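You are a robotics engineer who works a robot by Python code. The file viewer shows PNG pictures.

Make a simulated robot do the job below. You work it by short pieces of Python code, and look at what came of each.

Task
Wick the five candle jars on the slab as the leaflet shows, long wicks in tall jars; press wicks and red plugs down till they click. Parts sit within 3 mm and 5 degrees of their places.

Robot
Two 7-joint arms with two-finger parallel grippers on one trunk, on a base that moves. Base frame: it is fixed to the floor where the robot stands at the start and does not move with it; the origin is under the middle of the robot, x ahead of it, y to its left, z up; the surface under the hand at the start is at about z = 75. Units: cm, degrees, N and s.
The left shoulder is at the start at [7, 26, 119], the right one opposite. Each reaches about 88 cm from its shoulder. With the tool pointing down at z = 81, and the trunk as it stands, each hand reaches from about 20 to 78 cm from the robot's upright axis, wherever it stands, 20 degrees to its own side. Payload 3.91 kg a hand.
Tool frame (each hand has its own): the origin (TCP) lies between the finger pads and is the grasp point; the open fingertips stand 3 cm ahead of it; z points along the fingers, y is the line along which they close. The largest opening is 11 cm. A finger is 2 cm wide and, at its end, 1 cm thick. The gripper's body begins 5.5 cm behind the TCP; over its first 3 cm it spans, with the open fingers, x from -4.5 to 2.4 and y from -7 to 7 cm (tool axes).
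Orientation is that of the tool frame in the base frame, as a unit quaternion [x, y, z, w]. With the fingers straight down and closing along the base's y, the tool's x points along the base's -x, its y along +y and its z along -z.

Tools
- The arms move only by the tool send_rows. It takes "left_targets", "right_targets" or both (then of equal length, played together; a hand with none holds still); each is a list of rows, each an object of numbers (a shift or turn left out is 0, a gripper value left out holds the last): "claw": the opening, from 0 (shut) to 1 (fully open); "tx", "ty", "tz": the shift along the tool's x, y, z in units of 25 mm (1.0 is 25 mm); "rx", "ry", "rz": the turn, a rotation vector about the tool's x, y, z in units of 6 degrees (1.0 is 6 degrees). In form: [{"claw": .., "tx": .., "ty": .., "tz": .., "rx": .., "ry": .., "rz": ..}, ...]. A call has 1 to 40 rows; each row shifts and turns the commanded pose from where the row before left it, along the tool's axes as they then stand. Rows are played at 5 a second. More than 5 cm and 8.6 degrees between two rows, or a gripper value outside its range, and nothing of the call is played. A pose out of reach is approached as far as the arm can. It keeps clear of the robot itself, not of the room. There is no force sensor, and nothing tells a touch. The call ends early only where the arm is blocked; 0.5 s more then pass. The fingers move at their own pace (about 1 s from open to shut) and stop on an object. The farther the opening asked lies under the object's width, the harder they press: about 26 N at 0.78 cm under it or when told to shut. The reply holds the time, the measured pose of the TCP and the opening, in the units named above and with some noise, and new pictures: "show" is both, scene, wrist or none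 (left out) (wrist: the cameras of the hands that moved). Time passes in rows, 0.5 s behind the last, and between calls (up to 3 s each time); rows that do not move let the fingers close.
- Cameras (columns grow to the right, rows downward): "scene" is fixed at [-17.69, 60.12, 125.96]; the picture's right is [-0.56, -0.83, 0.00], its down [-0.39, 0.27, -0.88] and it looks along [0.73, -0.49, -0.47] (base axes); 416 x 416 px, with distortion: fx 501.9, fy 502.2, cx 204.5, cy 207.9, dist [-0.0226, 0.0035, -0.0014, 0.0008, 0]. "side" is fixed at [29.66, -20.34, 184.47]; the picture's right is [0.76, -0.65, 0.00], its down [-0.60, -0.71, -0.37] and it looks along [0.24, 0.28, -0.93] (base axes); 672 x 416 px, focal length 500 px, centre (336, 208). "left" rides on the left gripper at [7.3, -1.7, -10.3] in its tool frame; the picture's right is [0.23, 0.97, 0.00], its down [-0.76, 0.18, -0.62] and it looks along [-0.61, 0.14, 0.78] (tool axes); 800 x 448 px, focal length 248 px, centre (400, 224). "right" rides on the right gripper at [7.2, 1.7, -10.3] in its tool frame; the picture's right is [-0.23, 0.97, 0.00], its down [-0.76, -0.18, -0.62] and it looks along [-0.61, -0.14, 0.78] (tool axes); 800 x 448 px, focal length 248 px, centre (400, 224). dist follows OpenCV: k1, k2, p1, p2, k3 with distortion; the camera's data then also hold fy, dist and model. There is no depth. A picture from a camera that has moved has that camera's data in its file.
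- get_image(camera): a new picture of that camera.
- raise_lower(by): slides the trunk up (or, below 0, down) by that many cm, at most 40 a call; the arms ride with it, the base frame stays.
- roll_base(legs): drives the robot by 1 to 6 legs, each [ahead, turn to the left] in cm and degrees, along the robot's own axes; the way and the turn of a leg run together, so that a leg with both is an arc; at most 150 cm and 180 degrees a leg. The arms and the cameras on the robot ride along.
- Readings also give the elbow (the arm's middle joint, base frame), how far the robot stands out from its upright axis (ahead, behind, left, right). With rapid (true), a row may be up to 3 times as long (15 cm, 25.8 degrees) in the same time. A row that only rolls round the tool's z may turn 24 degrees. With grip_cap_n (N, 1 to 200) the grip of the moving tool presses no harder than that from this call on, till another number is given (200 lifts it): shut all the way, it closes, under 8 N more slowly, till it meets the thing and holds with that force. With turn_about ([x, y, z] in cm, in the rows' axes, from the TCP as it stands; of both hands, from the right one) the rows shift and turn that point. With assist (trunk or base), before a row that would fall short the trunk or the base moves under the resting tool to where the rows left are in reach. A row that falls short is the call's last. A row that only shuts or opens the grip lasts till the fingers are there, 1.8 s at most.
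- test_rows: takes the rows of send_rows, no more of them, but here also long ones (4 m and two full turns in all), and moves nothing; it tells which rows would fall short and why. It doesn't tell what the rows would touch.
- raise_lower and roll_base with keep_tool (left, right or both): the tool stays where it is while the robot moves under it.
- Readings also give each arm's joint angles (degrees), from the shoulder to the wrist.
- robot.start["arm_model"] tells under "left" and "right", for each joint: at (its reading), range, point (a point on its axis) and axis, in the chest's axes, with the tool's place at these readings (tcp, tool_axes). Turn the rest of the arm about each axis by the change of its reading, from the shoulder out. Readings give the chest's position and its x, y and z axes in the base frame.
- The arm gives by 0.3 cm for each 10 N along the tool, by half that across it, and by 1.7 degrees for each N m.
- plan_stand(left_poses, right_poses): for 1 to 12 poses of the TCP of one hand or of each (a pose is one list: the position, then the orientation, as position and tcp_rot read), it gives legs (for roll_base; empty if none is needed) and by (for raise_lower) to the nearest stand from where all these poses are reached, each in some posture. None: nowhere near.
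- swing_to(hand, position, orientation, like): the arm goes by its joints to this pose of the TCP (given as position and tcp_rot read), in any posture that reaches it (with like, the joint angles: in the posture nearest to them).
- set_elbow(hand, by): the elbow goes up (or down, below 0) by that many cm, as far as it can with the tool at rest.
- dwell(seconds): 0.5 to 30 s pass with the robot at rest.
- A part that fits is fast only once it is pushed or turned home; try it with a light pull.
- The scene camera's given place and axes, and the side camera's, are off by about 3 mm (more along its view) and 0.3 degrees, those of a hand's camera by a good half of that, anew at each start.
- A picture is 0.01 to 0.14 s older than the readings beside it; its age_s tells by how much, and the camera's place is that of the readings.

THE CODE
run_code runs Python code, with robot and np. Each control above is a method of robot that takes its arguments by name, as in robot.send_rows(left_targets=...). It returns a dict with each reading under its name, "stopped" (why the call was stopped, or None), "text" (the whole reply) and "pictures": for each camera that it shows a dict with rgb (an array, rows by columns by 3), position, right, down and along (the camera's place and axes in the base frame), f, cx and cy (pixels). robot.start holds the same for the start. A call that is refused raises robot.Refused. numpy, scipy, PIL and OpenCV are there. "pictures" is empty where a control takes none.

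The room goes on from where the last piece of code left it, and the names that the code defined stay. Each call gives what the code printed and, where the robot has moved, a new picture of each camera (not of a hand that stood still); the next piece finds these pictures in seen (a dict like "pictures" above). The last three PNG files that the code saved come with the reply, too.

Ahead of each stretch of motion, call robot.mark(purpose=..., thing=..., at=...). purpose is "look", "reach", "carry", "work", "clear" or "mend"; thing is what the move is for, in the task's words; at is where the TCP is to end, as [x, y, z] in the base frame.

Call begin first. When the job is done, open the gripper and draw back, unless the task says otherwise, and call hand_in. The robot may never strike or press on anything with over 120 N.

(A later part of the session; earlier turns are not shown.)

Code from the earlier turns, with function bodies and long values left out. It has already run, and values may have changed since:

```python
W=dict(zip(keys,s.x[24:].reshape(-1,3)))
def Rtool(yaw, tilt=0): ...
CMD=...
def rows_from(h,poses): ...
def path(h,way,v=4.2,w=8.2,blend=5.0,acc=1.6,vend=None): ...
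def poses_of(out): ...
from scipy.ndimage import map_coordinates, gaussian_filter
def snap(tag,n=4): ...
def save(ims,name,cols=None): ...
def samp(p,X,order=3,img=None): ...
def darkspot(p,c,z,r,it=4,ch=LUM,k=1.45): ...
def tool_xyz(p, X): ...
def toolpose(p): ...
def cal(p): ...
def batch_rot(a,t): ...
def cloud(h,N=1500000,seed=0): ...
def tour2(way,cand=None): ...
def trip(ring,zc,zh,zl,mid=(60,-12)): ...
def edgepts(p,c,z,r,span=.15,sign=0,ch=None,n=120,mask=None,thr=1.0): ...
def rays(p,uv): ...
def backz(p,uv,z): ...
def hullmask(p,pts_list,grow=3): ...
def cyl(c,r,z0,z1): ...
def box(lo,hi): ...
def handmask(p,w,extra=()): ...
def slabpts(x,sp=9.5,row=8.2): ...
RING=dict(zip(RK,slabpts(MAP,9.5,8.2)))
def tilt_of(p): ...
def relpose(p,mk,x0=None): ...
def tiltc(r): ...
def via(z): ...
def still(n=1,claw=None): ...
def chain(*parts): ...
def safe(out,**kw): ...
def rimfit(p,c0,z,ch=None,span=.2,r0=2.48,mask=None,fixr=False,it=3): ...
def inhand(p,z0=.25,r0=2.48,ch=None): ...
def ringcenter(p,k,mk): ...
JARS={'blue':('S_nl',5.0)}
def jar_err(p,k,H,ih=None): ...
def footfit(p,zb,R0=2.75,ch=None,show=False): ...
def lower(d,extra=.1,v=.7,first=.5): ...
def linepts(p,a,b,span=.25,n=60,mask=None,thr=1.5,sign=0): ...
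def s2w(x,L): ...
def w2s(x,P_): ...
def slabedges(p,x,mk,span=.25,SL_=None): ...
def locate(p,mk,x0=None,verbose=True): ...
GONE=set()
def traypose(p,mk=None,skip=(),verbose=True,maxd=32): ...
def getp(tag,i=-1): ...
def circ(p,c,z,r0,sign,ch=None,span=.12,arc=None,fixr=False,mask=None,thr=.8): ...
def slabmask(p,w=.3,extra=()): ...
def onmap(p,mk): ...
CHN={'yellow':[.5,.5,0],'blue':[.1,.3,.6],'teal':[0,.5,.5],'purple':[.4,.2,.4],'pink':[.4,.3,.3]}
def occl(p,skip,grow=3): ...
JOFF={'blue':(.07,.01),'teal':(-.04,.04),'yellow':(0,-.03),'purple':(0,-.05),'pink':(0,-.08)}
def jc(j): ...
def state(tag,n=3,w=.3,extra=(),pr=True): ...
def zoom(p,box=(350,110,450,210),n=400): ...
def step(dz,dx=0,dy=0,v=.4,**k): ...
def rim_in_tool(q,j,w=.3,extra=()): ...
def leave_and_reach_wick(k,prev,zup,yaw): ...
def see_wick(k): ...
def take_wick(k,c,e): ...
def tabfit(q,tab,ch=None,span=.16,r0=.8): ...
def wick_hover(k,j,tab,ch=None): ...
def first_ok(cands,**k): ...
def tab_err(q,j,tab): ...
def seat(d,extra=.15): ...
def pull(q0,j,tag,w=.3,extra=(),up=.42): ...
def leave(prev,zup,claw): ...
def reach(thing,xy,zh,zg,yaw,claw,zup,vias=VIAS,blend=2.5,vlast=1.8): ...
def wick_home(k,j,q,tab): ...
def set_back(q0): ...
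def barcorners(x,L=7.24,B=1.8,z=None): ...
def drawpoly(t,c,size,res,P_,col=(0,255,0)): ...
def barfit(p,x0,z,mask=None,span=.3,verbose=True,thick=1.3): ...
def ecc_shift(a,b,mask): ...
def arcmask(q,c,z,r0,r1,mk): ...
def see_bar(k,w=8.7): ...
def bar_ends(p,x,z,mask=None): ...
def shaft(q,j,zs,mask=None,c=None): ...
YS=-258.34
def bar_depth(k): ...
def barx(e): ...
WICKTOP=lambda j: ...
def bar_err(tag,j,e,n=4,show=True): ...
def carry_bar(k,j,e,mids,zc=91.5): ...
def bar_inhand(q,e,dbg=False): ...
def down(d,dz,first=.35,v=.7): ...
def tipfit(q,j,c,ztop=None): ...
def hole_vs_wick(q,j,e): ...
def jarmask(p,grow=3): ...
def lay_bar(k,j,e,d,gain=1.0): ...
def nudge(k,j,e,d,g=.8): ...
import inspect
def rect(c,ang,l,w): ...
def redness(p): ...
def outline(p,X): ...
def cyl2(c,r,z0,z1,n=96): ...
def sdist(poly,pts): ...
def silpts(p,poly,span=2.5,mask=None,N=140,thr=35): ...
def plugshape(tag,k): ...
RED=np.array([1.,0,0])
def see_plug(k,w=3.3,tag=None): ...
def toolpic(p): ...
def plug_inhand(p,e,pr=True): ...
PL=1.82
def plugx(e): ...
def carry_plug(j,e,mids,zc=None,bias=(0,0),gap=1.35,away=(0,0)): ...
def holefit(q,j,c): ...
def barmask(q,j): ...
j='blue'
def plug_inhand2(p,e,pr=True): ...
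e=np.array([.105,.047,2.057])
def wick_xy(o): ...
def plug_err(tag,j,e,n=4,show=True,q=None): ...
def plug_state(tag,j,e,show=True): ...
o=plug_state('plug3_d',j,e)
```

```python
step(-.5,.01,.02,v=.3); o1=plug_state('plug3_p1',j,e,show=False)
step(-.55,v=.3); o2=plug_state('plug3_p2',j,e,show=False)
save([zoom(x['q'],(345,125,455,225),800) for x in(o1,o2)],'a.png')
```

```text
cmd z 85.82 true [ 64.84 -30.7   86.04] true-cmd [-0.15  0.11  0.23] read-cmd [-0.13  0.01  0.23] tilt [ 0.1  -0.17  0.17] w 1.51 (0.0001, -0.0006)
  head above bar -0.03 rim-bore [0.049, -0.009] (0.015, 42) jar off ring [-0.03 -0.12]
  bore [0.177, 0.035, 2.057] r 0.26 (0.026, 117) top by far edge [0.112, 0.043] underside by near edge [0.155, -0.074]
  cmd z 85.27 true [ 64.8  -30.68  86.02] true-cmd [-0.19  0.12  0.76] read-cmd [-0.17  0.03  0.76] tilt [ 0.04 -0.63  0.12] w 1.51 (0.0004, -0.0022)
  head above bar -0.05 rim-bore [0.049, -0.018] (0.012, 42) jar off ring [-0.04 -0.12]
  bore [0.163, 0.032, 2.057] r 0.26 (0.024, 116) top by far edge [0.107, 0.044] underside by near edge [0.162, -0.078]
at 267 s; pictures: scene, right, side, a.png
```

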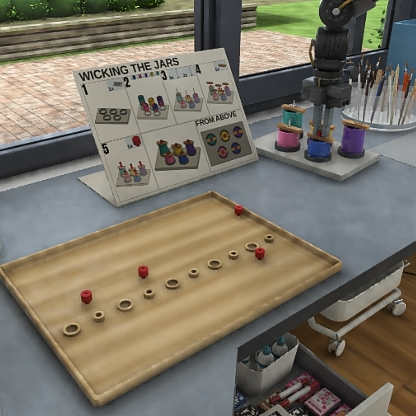

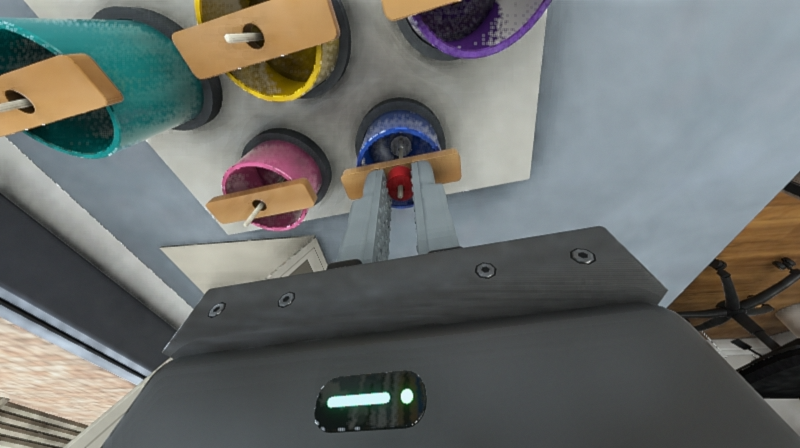

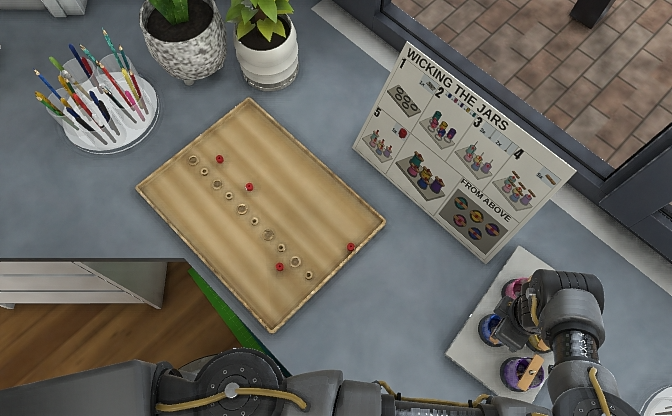

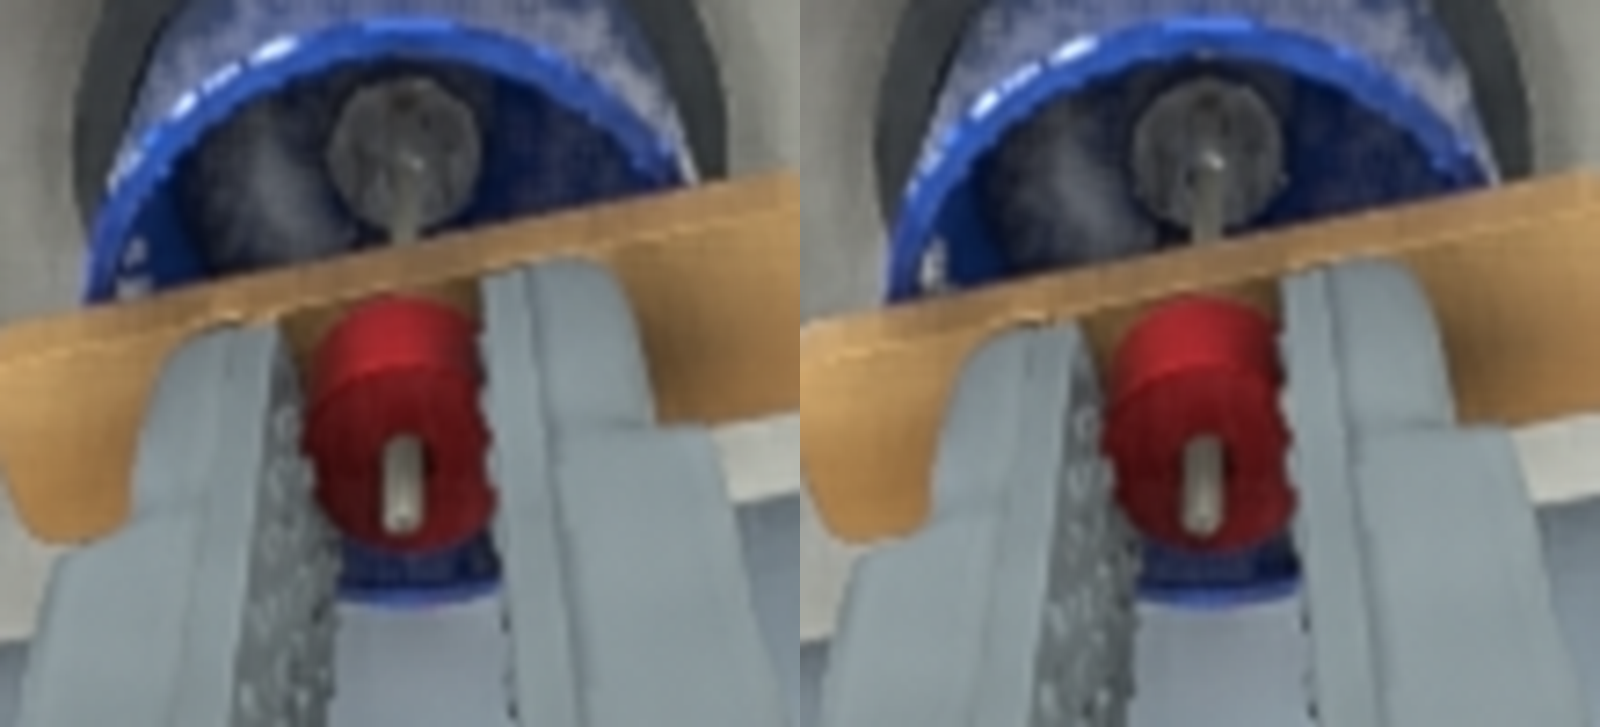

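```python
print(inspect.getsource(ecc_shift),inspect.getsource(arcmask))
def barpose(q,j,e,dz=0):
    """near long edge and the two ends of the bar, as pixels relative to where they would be with the plug's head on the bar"""
    tq=toolpic(q); z=-(e[2]+1.2); c=np.array([e[0],-e[1]]); out=[]
    for sy in(1,-1):
        uv=linepts(tq,np.array([c[0]-.9,c[1]+sy*2.4,z]),np.array([c[0]-.9,c[1]+sy*3.2,z]),span=.4,thr=.3)
        out.append(np.median(backz(tq,uv,z)[:,0])-(c[0]-.9) if len(uv) else np.nan)
    return np.round(out,3)
q0=o2['q']; z0=toolpose(q0)[0][2]
step(z0+.36-CMD['right']['p'][2],v=.6); o3=plug_state('plug3_pull',j,e,show=False)
print('far edge of bar in hand',barpose(o1['q'],j,e),barpose(q0,j,e),barpose(o3['q'],j,e))
save([zoom(x['q'],(330,90,470,225),850) for x in(o2,o3)],'a.png')
```

```text
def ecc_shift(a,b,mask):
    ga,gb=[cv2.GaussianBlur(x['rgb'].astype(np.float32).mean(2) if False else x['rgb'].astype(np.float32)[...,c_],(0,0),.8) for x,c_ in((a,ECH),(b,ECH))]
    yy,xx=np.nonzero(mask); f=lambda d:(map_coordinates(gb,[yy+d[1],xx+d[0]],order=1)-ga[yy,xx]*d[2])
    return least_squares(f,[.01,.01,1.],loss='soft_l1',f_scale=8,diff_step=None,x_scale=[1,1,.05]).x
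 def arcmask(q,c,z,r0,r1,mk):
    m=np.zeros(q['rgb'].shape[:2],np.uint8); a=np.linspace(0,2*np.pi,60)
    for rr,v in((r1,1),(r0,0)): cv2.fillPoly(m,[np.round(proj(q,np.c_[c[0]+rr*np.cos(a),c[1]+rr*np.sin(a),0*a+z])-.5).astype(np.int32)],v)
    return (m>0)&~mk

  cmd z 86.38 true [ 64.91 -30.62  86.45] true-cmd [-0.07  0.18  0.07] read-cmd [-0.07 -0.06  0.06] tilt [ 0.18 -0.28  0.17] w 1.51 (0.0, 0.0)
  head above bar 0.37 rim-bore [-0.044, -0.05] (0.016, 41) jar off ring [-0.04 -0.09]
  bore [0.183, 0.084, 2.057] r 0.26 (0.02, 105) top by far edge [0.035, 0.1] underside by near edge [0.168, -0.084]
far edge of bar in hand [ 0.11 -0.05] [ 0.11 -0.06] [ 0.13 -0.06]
at 269 s; pictures: scene, right, side, a.png
```

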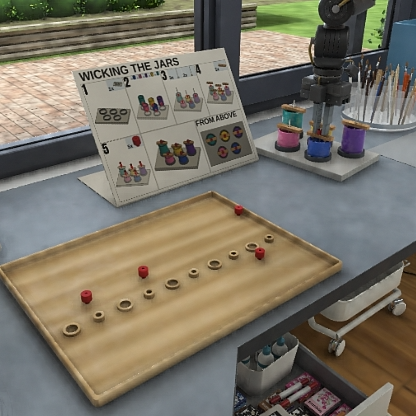

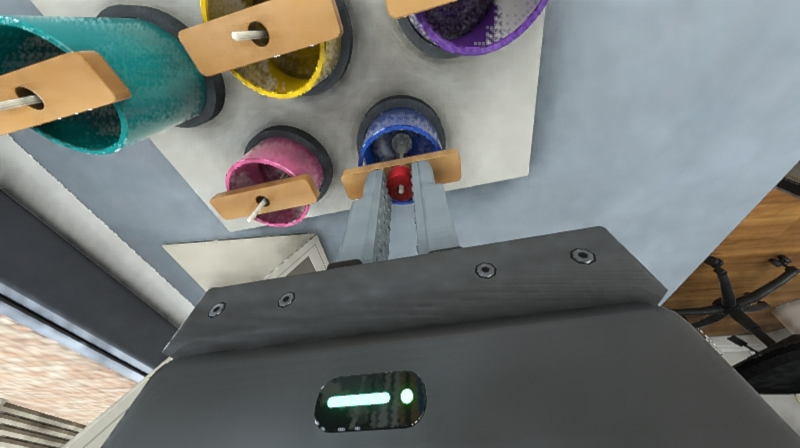

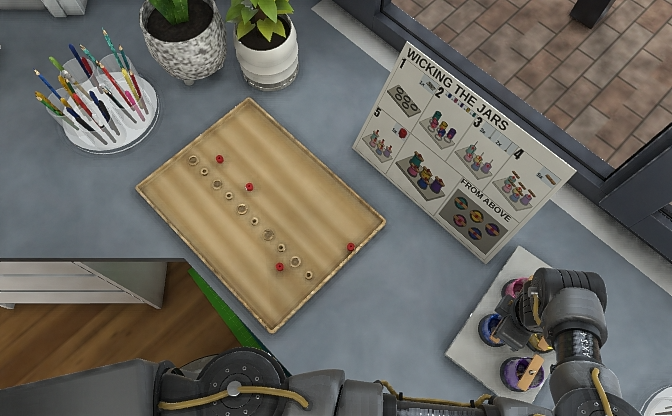

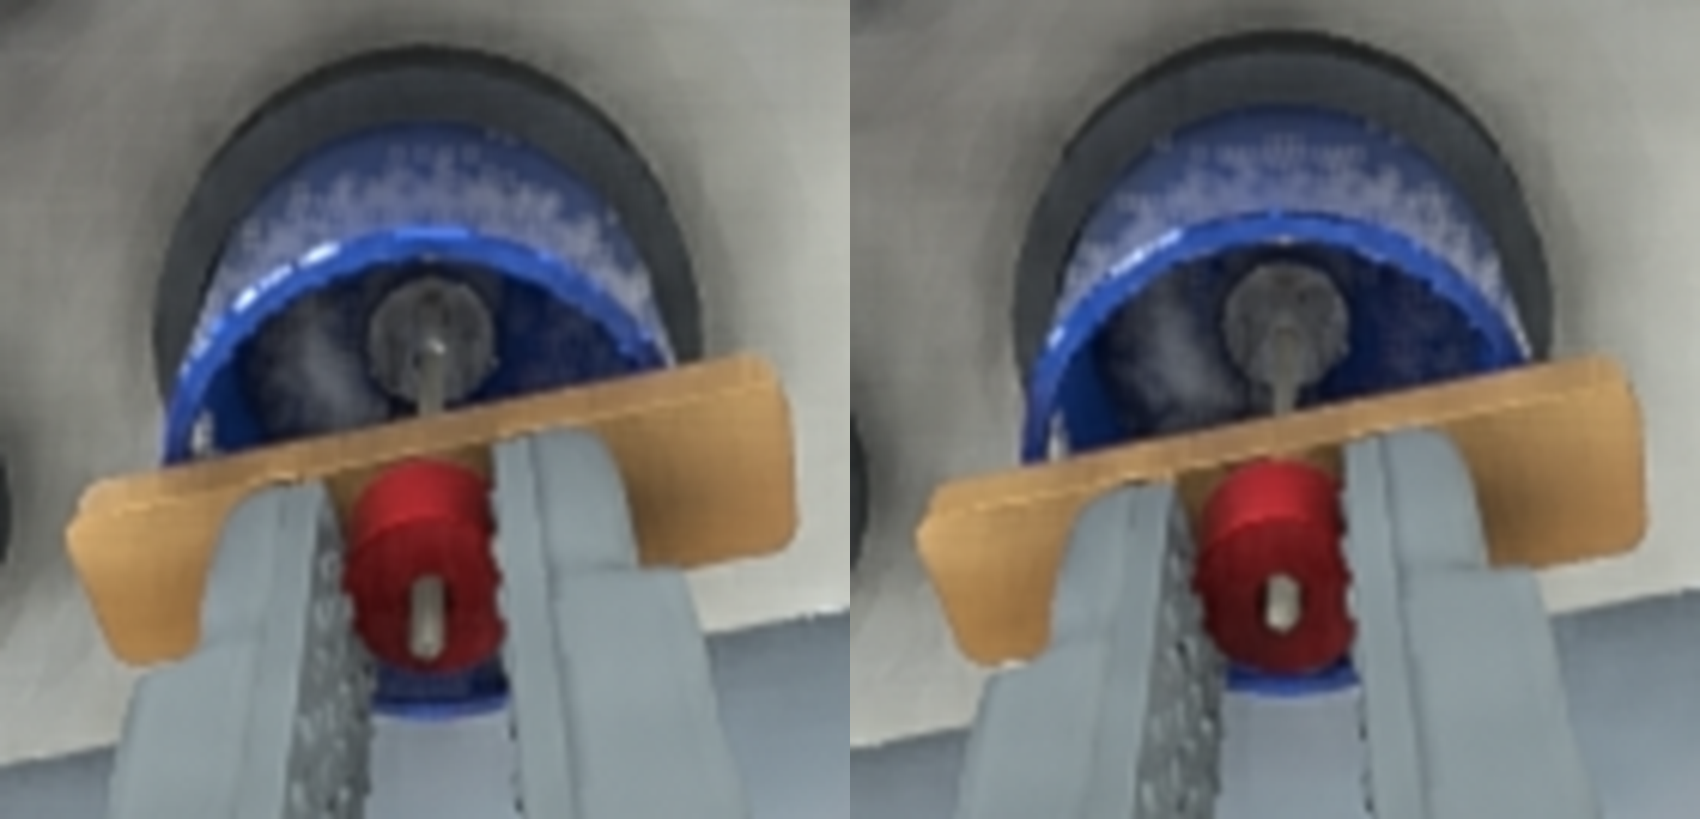

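```python
set_back(q0); o4=plug_state('plug3_set',j,e)
DONEPLUG=['blue']
k='plug4'; P0=CMD['right']['p'].copy()
for yw in(-265.3,-255,-245):
    xy=W[k][:2]-Rtool(yw).apply([.35,0,0])[:2]
    out=path('right',[((P0[0],P0[1],90),YS,.3,2.5),((58,-12,87.5),(YS+yw)/2,.3),((xy[0],xy[1],84),yw,.3),((xy[0],xy[1],79.3),yw,.3,1.4)],blend=2.5)
    print(yw,robot.test_rows(right_targets=rows_from('right',poses_of(out[:40])))['text'][:600])
print([ (j_['range']) for j_ in robot.start['arm_model']['right']['joints']] if 'joints' in robot.start['arm_model']['right'] else robot.start['arm_model']['right'])
```

```text
cmd z 85.89 true [ 64.87 -30.68  86.05] true-cmd [-0.12  0.12  0.16] read-cmd [-0.1  -0.1   0.15] tilt [ 0.12 -0.2   0.16] w 1.51 (0.0002, -0.0004)
  head above bar -0.03 rim-bore [0.027, 0.003] (0.011, 40) jar off ring [-0.01 -0.1 ]
  bore [0.145, 0.025, 2.057] r 0.27 (0.019, 115) top by far edge [0.104, 0.049] underside by near edge [0.162, -0.073]
-265.3 every row is in reach
-255 every row is in reach
-245 every row is in reach
{'at': [104.42, 18.6, -89.76, 133.49, -83.87, 13.57, -154.33], 'range': [[-66.0, 170.0], [-23.0, 147.0], [-147.0, 147.0], [2.0, 144.0], [-84.0, 84.0], [-115.0, 115.0], [-172.0, 172.0]], 'point': [[7.91, -18.79, -0.2], [7.91, -26.02, -0.2], [18.35, -29.64, 2.4], [43.67, -35.15, 8.72], [36.9, -12.79, 7.11], [38.43, -12.01, -0.45], [38.36, -12.02, -5.94]], 'axis': [[0.0, -1.0, -0.0001], [0.2416, 0.0001, -0.9704], [0.9197, -0.3189, 0.229], [-0.2429, -0.004, 0.97], [0.8795, 0.4209, 0.222], [-0.4328, 0.9015, 0.0055], [-0.0141, -0.0007, -0.9999]], 'slides': [False, False, False, False, False, False, False], 'tcp': [38.16, -12.02, -19.44], 'tool_axes': [[-0.9999, 0.0004, 0.0141], [0.0003, 1.0, -0.0007], [-0.0141, -0.0007, -0.9999]]}
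at 269 s; pictures: scene, right, side, a.png
```

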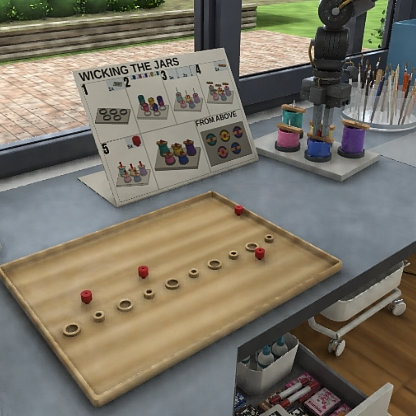

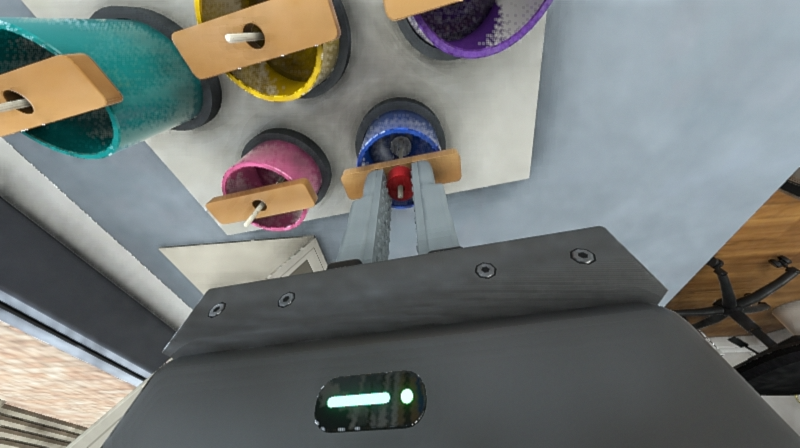

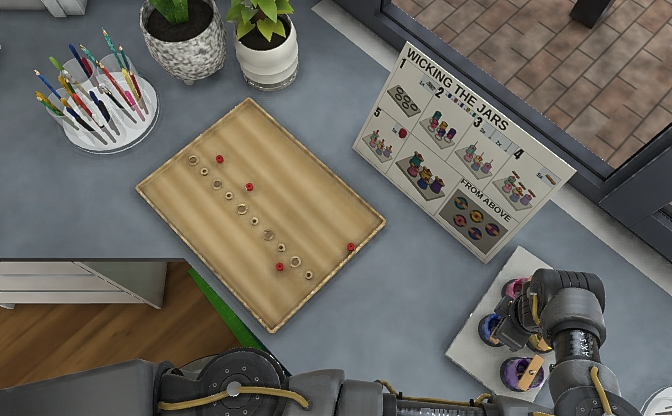

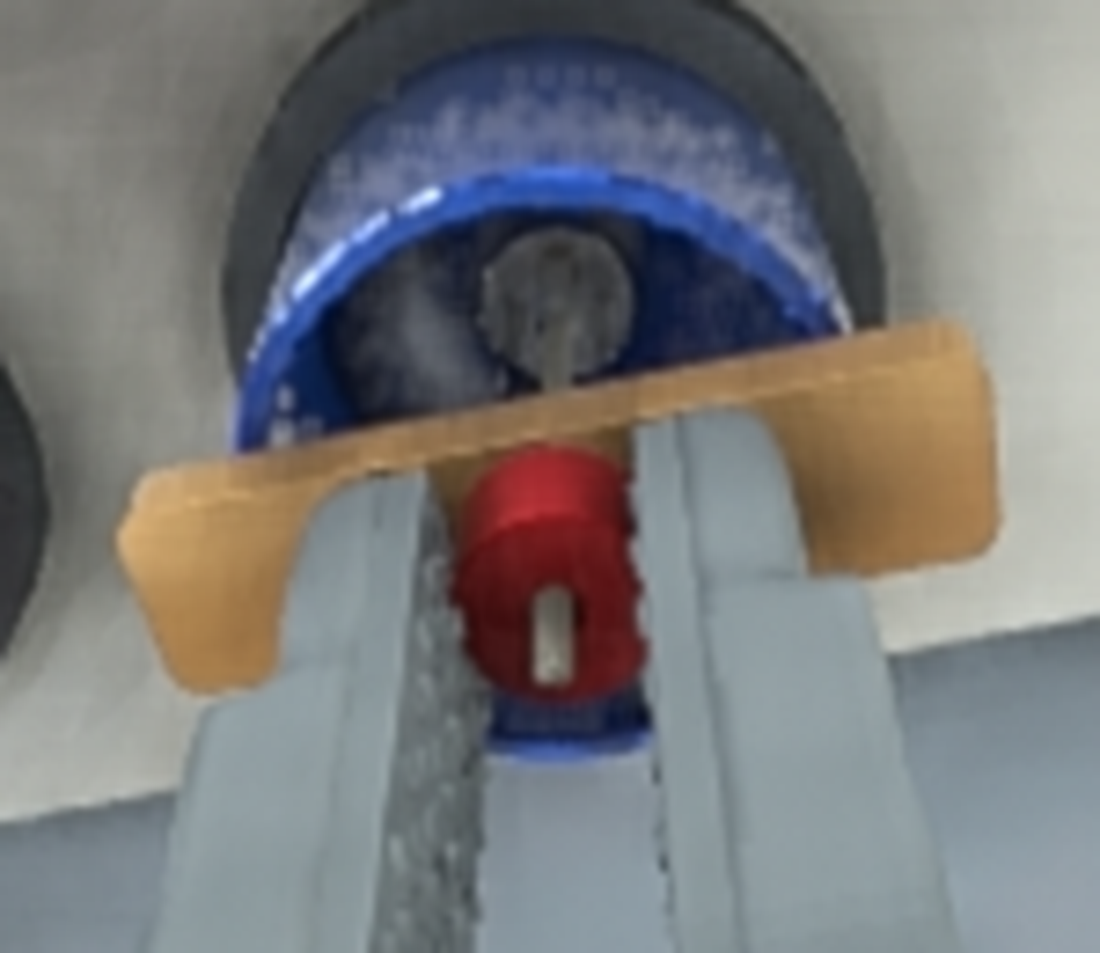

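```python
def see_plug(k,w=3.3,tag=None):
    p=cal(snap(tag or k+'_open',4)); z=W[k][2]
    pb=traypose(p,handmask(p,w),maxd=45); c,r_,con=darkspot(pb,W[k],z,.2,ch=RED,k=2.2); e=tool_xyz(pb,np.r_[c,z])
    print('bore in tool',e,'r %.2f con %d'%(r_,con),'true-cmd',toolpose(pb)[0]-CMD['right']['p'],tilt_of(pb))
    e=plug_inhand2(p,e); save([zoom(p,(340,130,460,230),1000)],'a.png'); return e
leave('red plug',90,.3)
k='plug4'; yw=-265.3; xy=W[k][:2]-Rtool(yw).apply([.3,0,0])[:2]+[.05,0]
r=reach('red plug',xy,84,79.3,yw,.3,89.5,vias=[(58,-13,87.5),(56,-14,87.5),(60,-10,88)],vlast=1.2)
e=see_plug(k)
```

```text
path 0 15 rows
t 273.7 pos [54.19, 3.15, 79.44] err [ 0.05 -0.02  0.14] rot err [-0.24 -0.09  0.08] w 3.3 q [  73   69 -108  109  -59  -17   94] elb [ 60 -16 119] cz 123.75
traypose [-0.004, 0.04, 0.058, -0.004, 0.002, -0.029] [('plug4', [-0.0, 0.0]), ('plug5', [-0.1, -0.0]), ('ring5', [0.2, 0.0])]
bore in tool [0.44 0.17 2.11] r 0.21 con 87 true-cmd [0.1  0.16 0.11] [-0.04 -0.16  0.11]
  bore [0.441, 0.166, 2.109] r 0.20 (0.003, 120) top by far edge [0.442, 0.169] underside by near edge [0.418, 0.137]
at 274 s; pictures: scene, right, side, a.png
```

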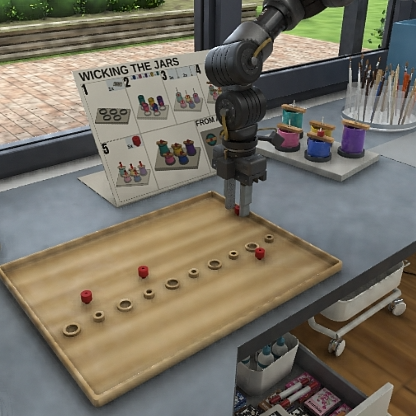

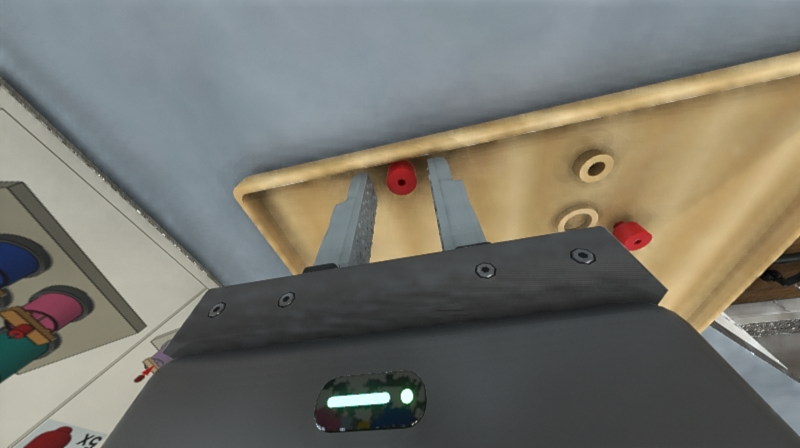

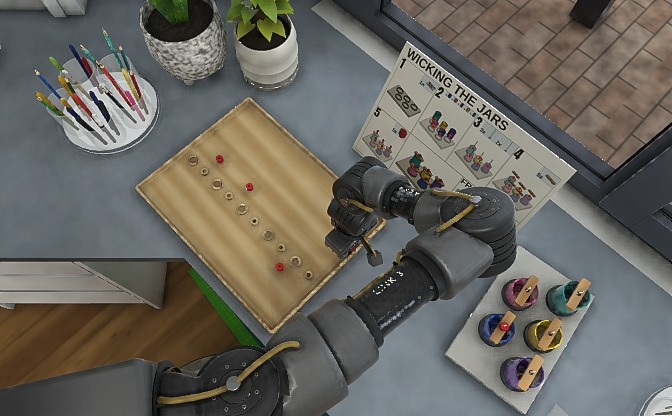

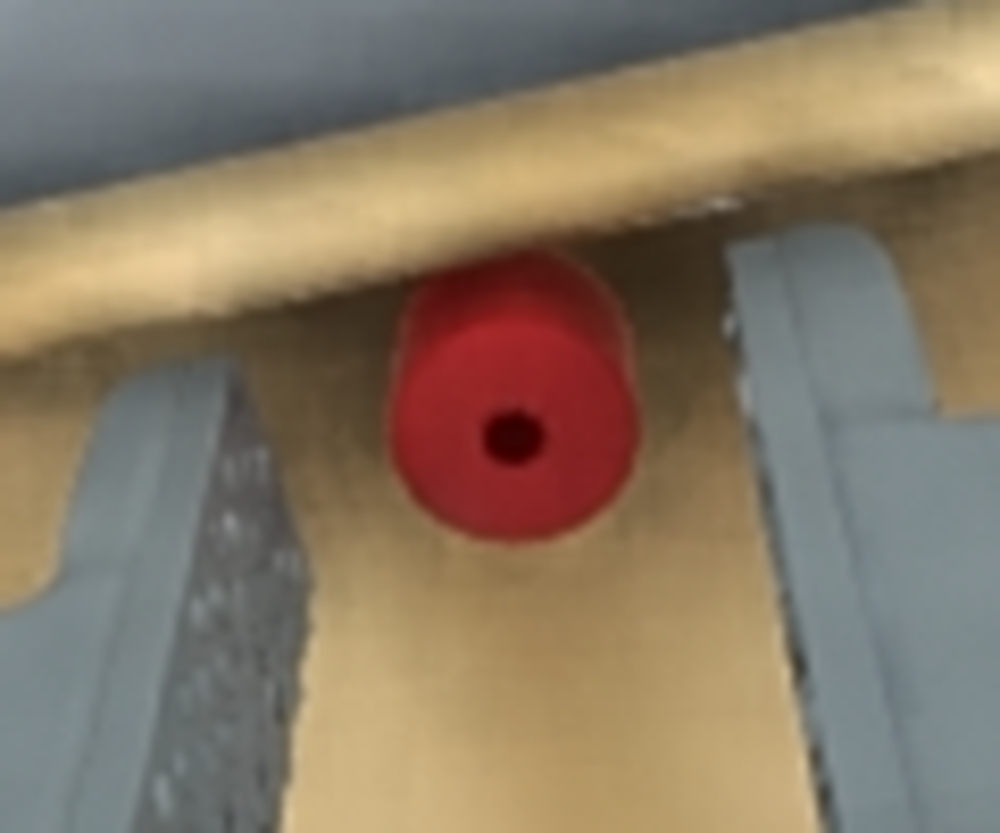

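```python
def grip_plug(k,e,corr=None):
    out=still(1,0.)
    if corr is not None:
        pre=path('right',[(CMD['right']['p']+Rtool(CMD['right']['yaw']).apply(corr),None,None)],v=.3,acc=.4); last_=pre[-1].copy(); last_[4]=0.; out=np.vstack([pre,pre[-1:],last_[None]])
    safe(out,show='none'); GONE.add(k); p=cal(snap(k+'_grip',4)); p0=getp(k+'_open')
    if corr is not None:
        mk=handmask(p0,3.3)|handmask(p,1.5); a,b=[traypose(x,mk,verbose=False,maxd=45) for x in(p0,p)]; dz=toolpose(b)[0][2]-toolpose(a)[0][2]; print('dz %.3f'%dz,'read %.3f'%(toolpose(p)[0][2]-toolpose(p0)[0][2])); e=e+[-corr[0],0,dz]
    e=plug_inhand2(p,np.r_[e[0],.047,e[2]]); save([zoom(p0,(360,140,440,220),700),zoom(p,(360,140,440,220),700)],'a.png'); return e
e=grip_plug(k,e,corr=[.08,.09,0])
```

```text
t 274.7 pos [54.13, 3.17, 79.37] err [0.07 0.08 0.07] rot err [-0.08 -0.08  0.08] w 1.52 q [  73   69 -108  110  -59  -17   94] elb [ 60 -16 118] cz 123.75
dz 0.016 read -0.006
  bore [0.336, 0.039, 2.125] r 0.21 (0.004, 120) top by far edge [0.338, 0.052] underside by near edge [0.335, -0.015]
at 275 s; pictures: scene, right, side, a.png
```

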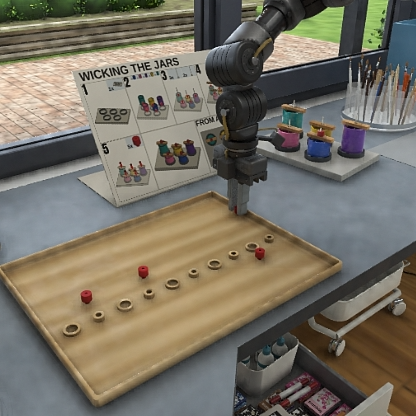

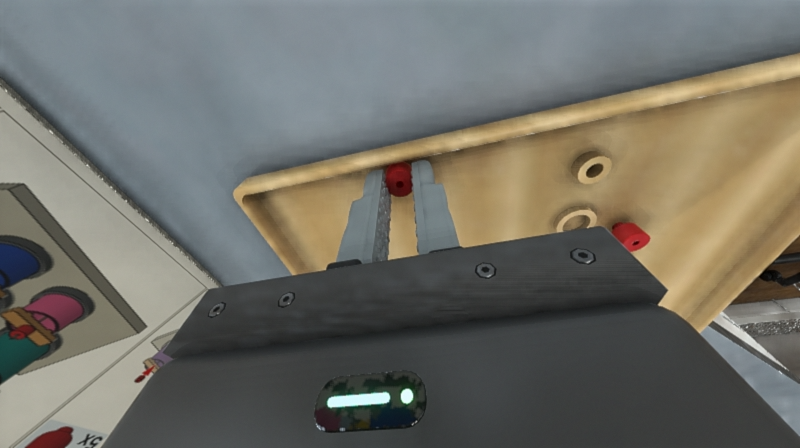

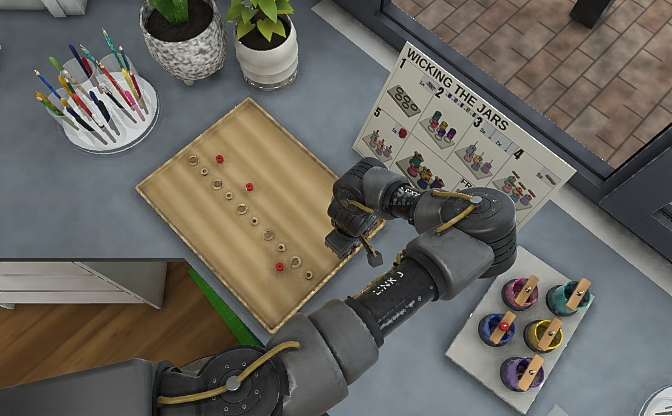

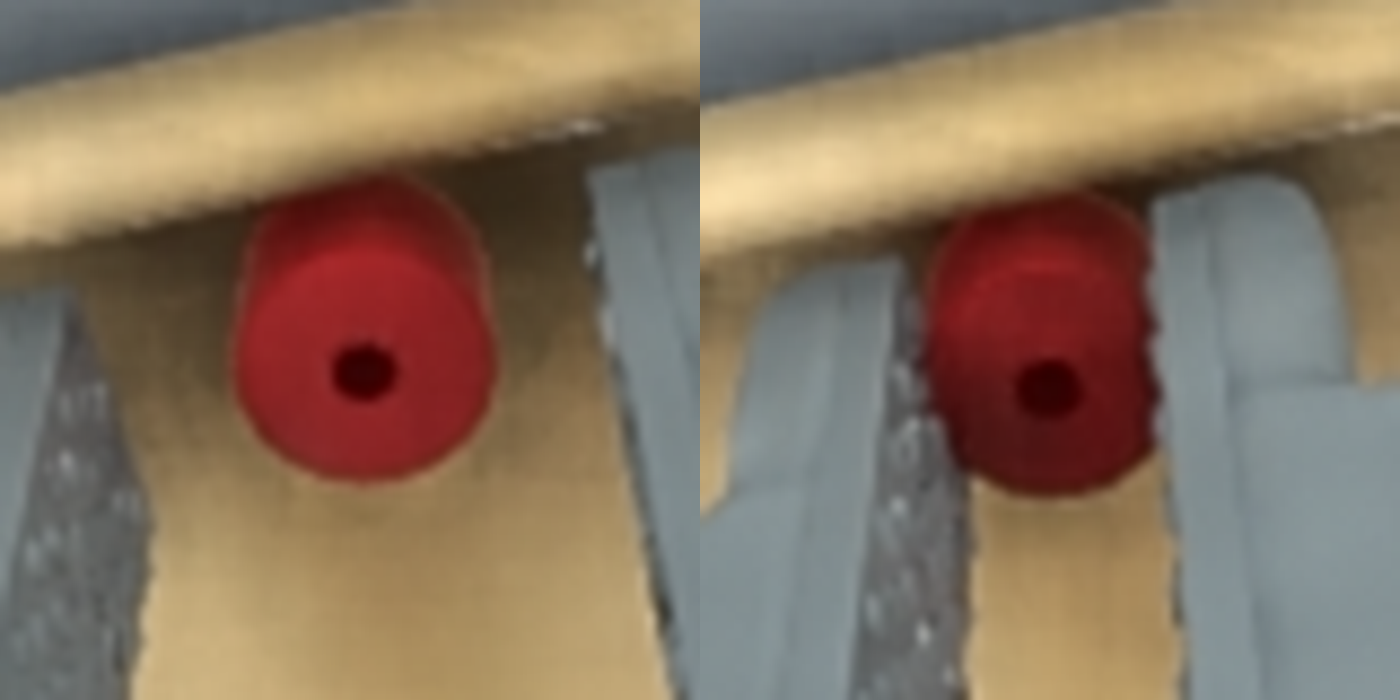

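```python
j='pink'; JOFF['pink']=np.array([-.01,-.13])
r=carry_plug(j,e,[[(62,-13,88.5)],[(58,-12,89)],[(54,-14,89)]],bias=(0,-.18),gap=.55,away=(0,.4),zc=90.8)
e=plug_inhand2(cal(snap('plug4_car',4)),e); o=plug_err('plug4_hover',j,e)
```

```text
path 0 14 rows
t 278.0 pos [74.12, -28.8, 89.36] err [-0.05 -0.06  0.1 ] rot err [-0.16 -0.02  0.11] w 1.52 q [  77  103 -102   73  -67   10   22] elb [ 53 -36 125] cz 123.74
  bore [0.343, 0.042, 2.125] r 0.21 (0.004, 120) top by far edge [0.343, 0.054] underside by near edge [0.329, 0.054]
  cmd z 89.26 true [ 74.03 -28.64  89.42] true-cmd [-0.14  0.1   0.15] read-cmd [-0.05 -0.06  0.1 ] tilt [-0.1   0.03  0.14] w 1.52 (0.0002, 0.0)
  gap 0.70 rim-bore [0.15, 0.094] (0.012, 40) hole-bore [0.127, -0.014] (0.008, 92) shaft off rim None 2 => d [0.147, 0.04]
at 278 s; pictures: scene, right, side, a.png
```

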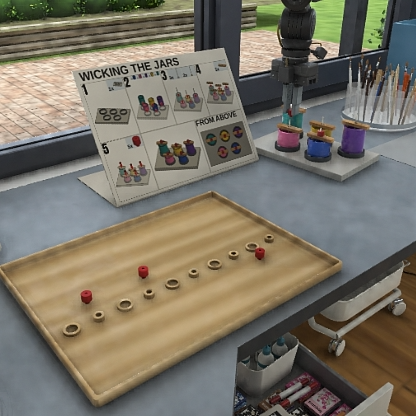

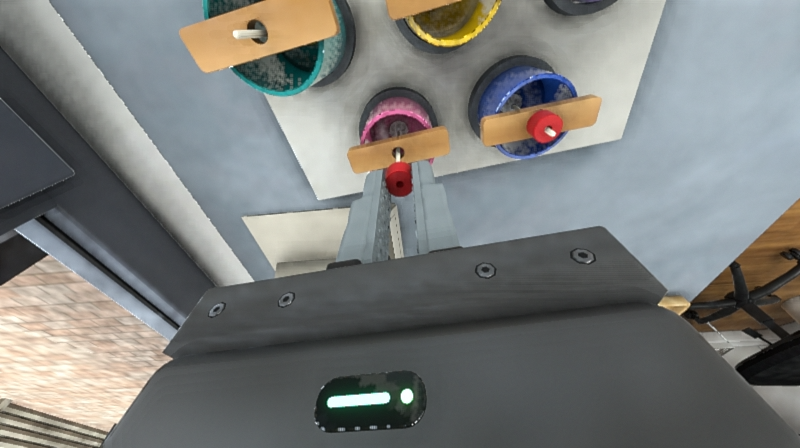

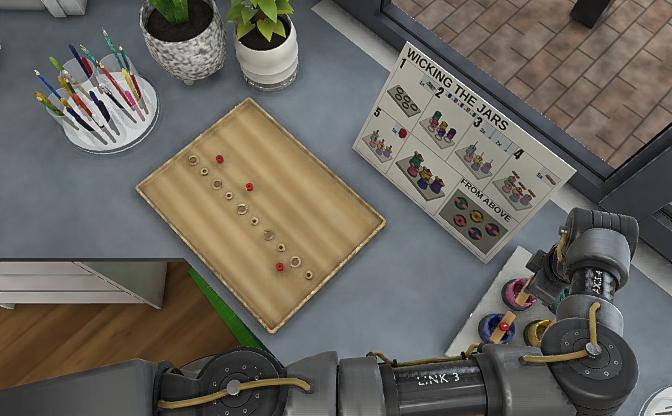

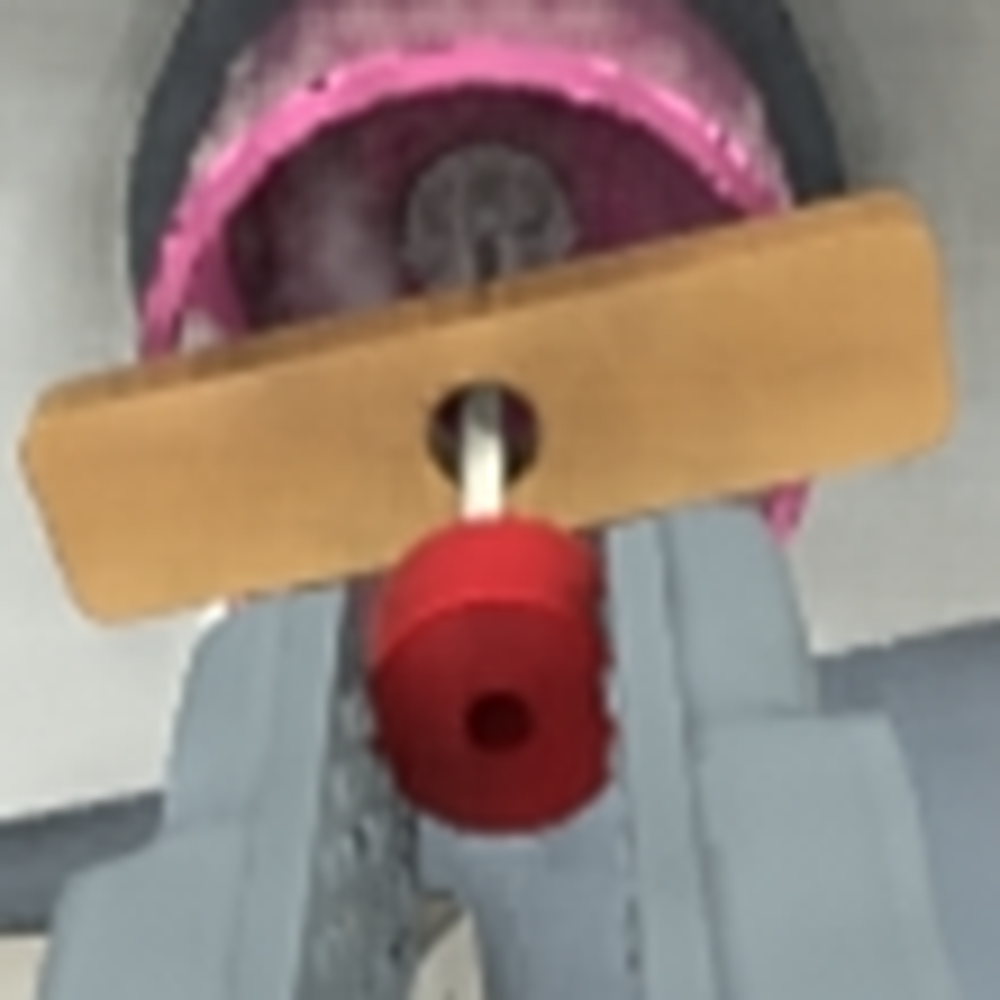

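```python
def dvec(o):
    return o['d']+np.array([0,(o['rim']-o['hole'])[1]*.25])
down(dvec(o)*.7,-(o['gap']-.22),first=.3,v=.3)
o=plug_err('plug4_a',j,e); print(dvec(o))
```

```text
cmd z 88.78 true [ 74.27 -28.48  88.88] true-cmd [0.   0.21 0.1 ] read-cmd [0.   0.08 0.11] tilt [-0.08 -0.06  0.15] w 1.52 (-0.0001, 0.0002)
  gap 0.17 rim-bore [-0.075, -0.057] (0.015, 39) hole-bore [-0.137, -0.167] (0.012, 92) shaft off rim None 0 => d [-0.076, -0.113]
[-0.08 -0.08]
at 279 s; pictures: scene, right, side, a.png
```

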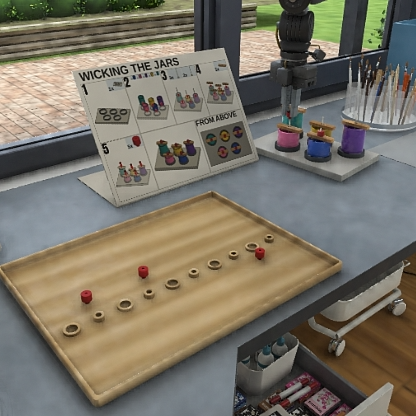

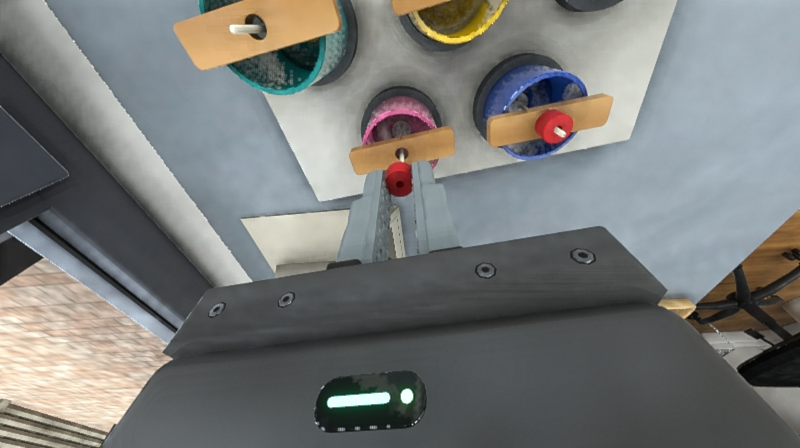

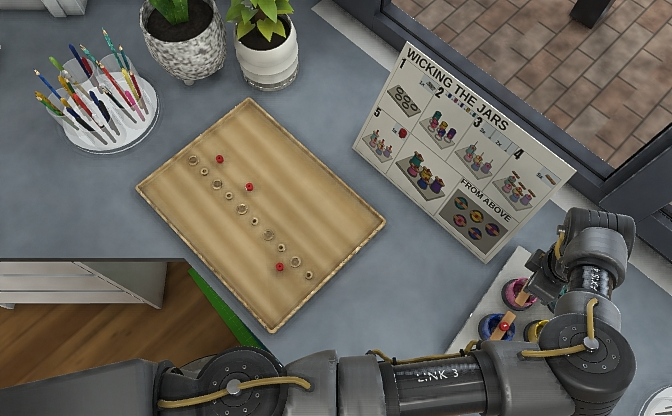

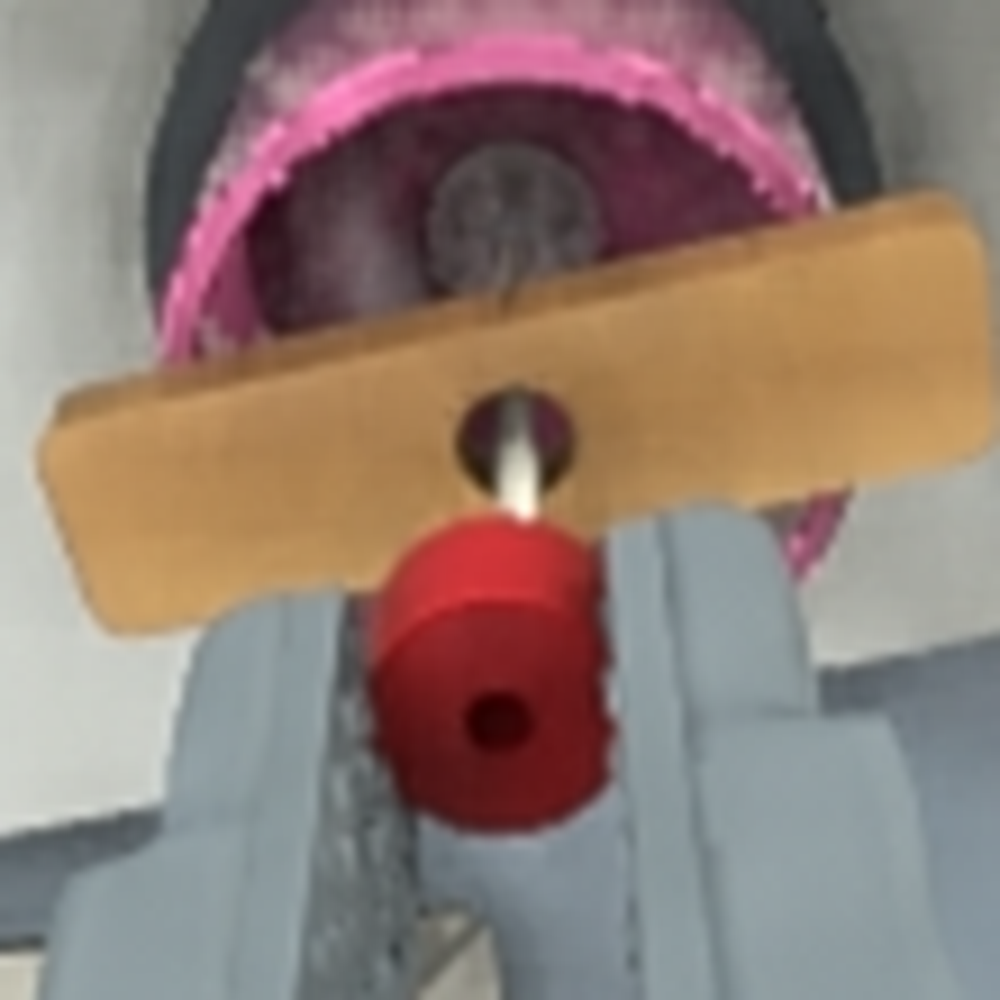

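```python
def shaft2(q,j,c,e):
    """lateral offset of the wick's shaft from c, over the stretch that shows between hole and plug"""
    H=77.02+JARS[j][1]; dd=c-q['position'][:2]; dd/=np.linalg.norm(dd); nn=np.array([-dd[1],dd[0]]); s=np.linspace(-.36,.36,73); t_,R_=toolpose(q)
    E_=t_+R_@(e+[0,0,1.2]); E_[:2]-=dd*.9; C_=q['position']; zmax=C_[2]+(E_[2]-C_[2])*((c-C_[:2])@dd)/((E_[:2]-C_[:2])@dd); out=[]
    for z in np.arange(zmax-.2,max(H+.35,zmax-1.1),-.08):
        X=np.c_[c[0]+nn[0]*s,c[1]+nn[1]*s,0*s+z]; v=samp(q,X); v=np.minimum(v[:,2],v[:,1]); i=np.argmax(gaussian_filter(v,4)); 
        if not 15<i<57: continue
        l,r_=v[:i].min(),v[i:].min(); pk=v[i-3:i+4].mean()
        if pk-max(l,r_)<30: continue
        a=i
        while a>0 and v[a]>(pk+l)/2: a-=1
        b=i
        while b<72 and v[b]>(pk+r_)/2: b+=1
        out.append(((s[a]+s[b])/2,s[b]-s[a]))
    return nn,np.array(out)
def plug_err(tag,j,e,n=4,show=True,q=None):
    if q is None: q=state(tag,n,1.5,plugx(e))
    t_,R_=toolpose(q); H=77.02+JARS[j][1]; mk=handmask(q,1.5,plugx(e))
    b=t_+R_@(e+[0,0,PL]); f=rimfit(q,jc(j),H,mask=mk|barmask(q,j),span=.22,ch=CHN[j],fixr=True); h=holefit(q,j,f[0])
    nn,o=shaft2(q,j,(f[0]+h[0])/2,e); dd=np.array([nn[1],-nn[0]])
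    c=(f[0]+h[0])/2+dd*((f[0]-h[0])@dd)*.25+(nn*np.median(o[:,0]) if len(o)>2 else 0)
    out=dict(q=q,b=b,rim=f[0],hole=h[0],gap=b[2]-WICKTOP(j),d=c-b[:2])
    print('  gap %.2f'%out['gap'],'rim-bore',(f[0]-b[:2]).round(3).tolist(),f[2:],'hole-bore',(h[0]-b[:2]).round(3).tolist(),h[2:],'shaft',np.round(np.median(o,0),3).tolist() if len(o)>2 else None,len(o),'=> d',out['d'].round(3).tolist())
    if show: save([zoom(q,(345,105,455,215),1000)],'a.png')
    return out
o=plug_err('',j,e,q=o['q'])
step(-.05,*(o['d']*.55),v=.2)
o=plug_err('plug4_b',j,e)
```

```text
gap 0.17 rim-bore [-0.075, -0.057] (0.015, 39) hole-bore [-0.137, -0.167] (0.012, 92) shaft [0.025, 0.285] 12 => d [-0.131, -0.084]
  cmd z 88.73 true [ 74.23 -28.57  88.84] true-cmd [0.03 0.17 0.11] read-cmd [0.14 0.06 0.18] tilt [-0.05 -0.03  0.15] w 1.52 (-0.0001, 0.0002)
  gap 0.12 rim-bore [-0.075, 0.009] (0.016, 39) hole-bore [-0.085, -0.094] (0.016, 92) shaft [0.0, 0.3] 12 => d [-0.079, -0.017]
at 279 s; pictures: scene, side, a.png
```

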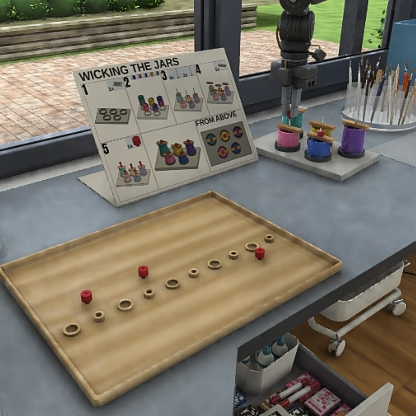

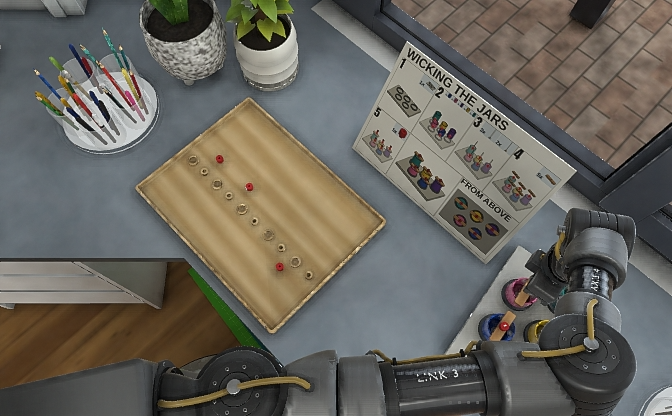

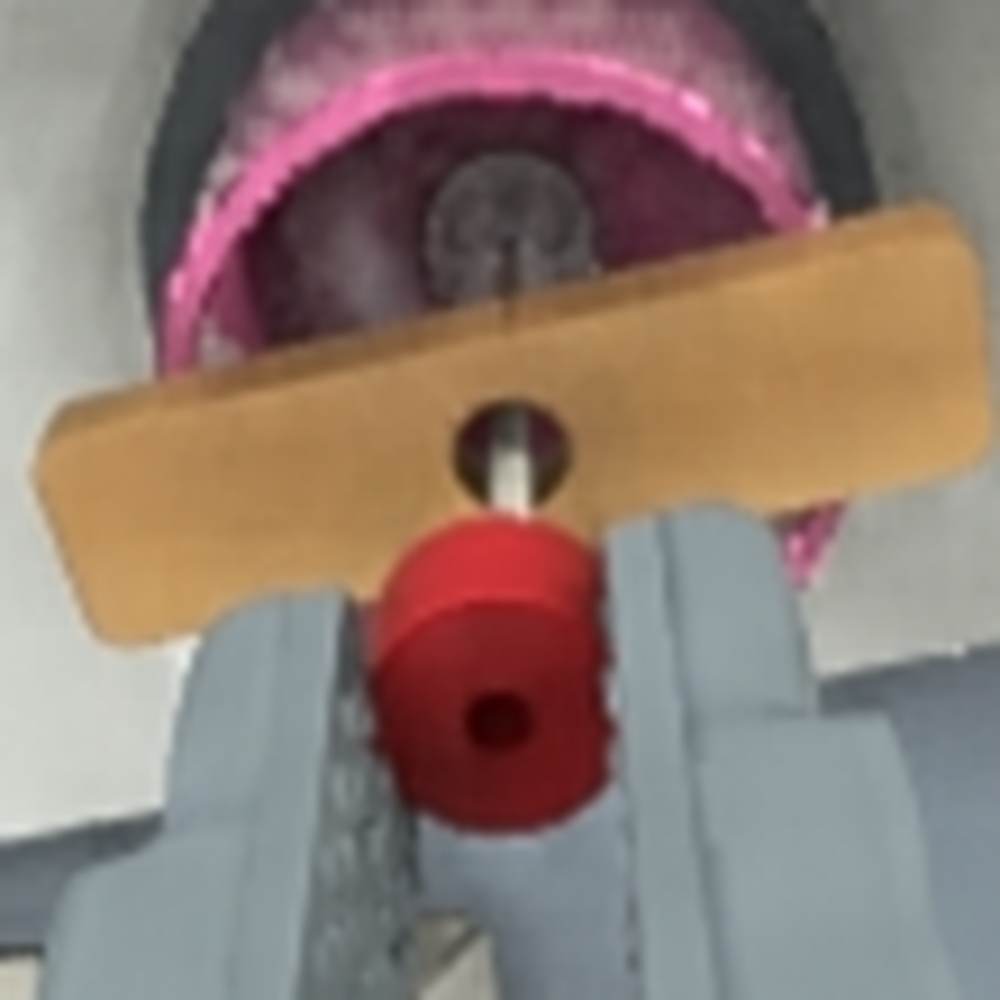

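```python
robot.mark(purpose='work',thing='red plug',at=[*CMD['right']['p'][:2],86.15])
down(o['d']*.6,-.65,first=.1,v=.25)
o=plug_err('plug4_c',j,e); plug_inhand2(o['q'],e)
```

```text
cmd z 88.08 true [ 73.99 -28.62  88.23] true-cmd [-0.16  0.13  0.15] read-cmd [-0.13  0.07  0.02] tilt [ 0.04 -0.13  0.14] w 1.52 (-0.0001, 0.0002)
  gap -0.49 rim-bore [0.094, 0.049] (0.016, 40) hole-bore [0.079, -0.07] (0.009, 92) shaft [-0.015, 0.27] 5 => d [0.103, 0.019]
  bore [0.343, 0.04, 2.125] r 0.21 (0.004, 120) top by far edge [0.344, 0.051] underside by near edge [0.318, 0.053]
at 280 s; pictures: scene, right, side, a.png
```

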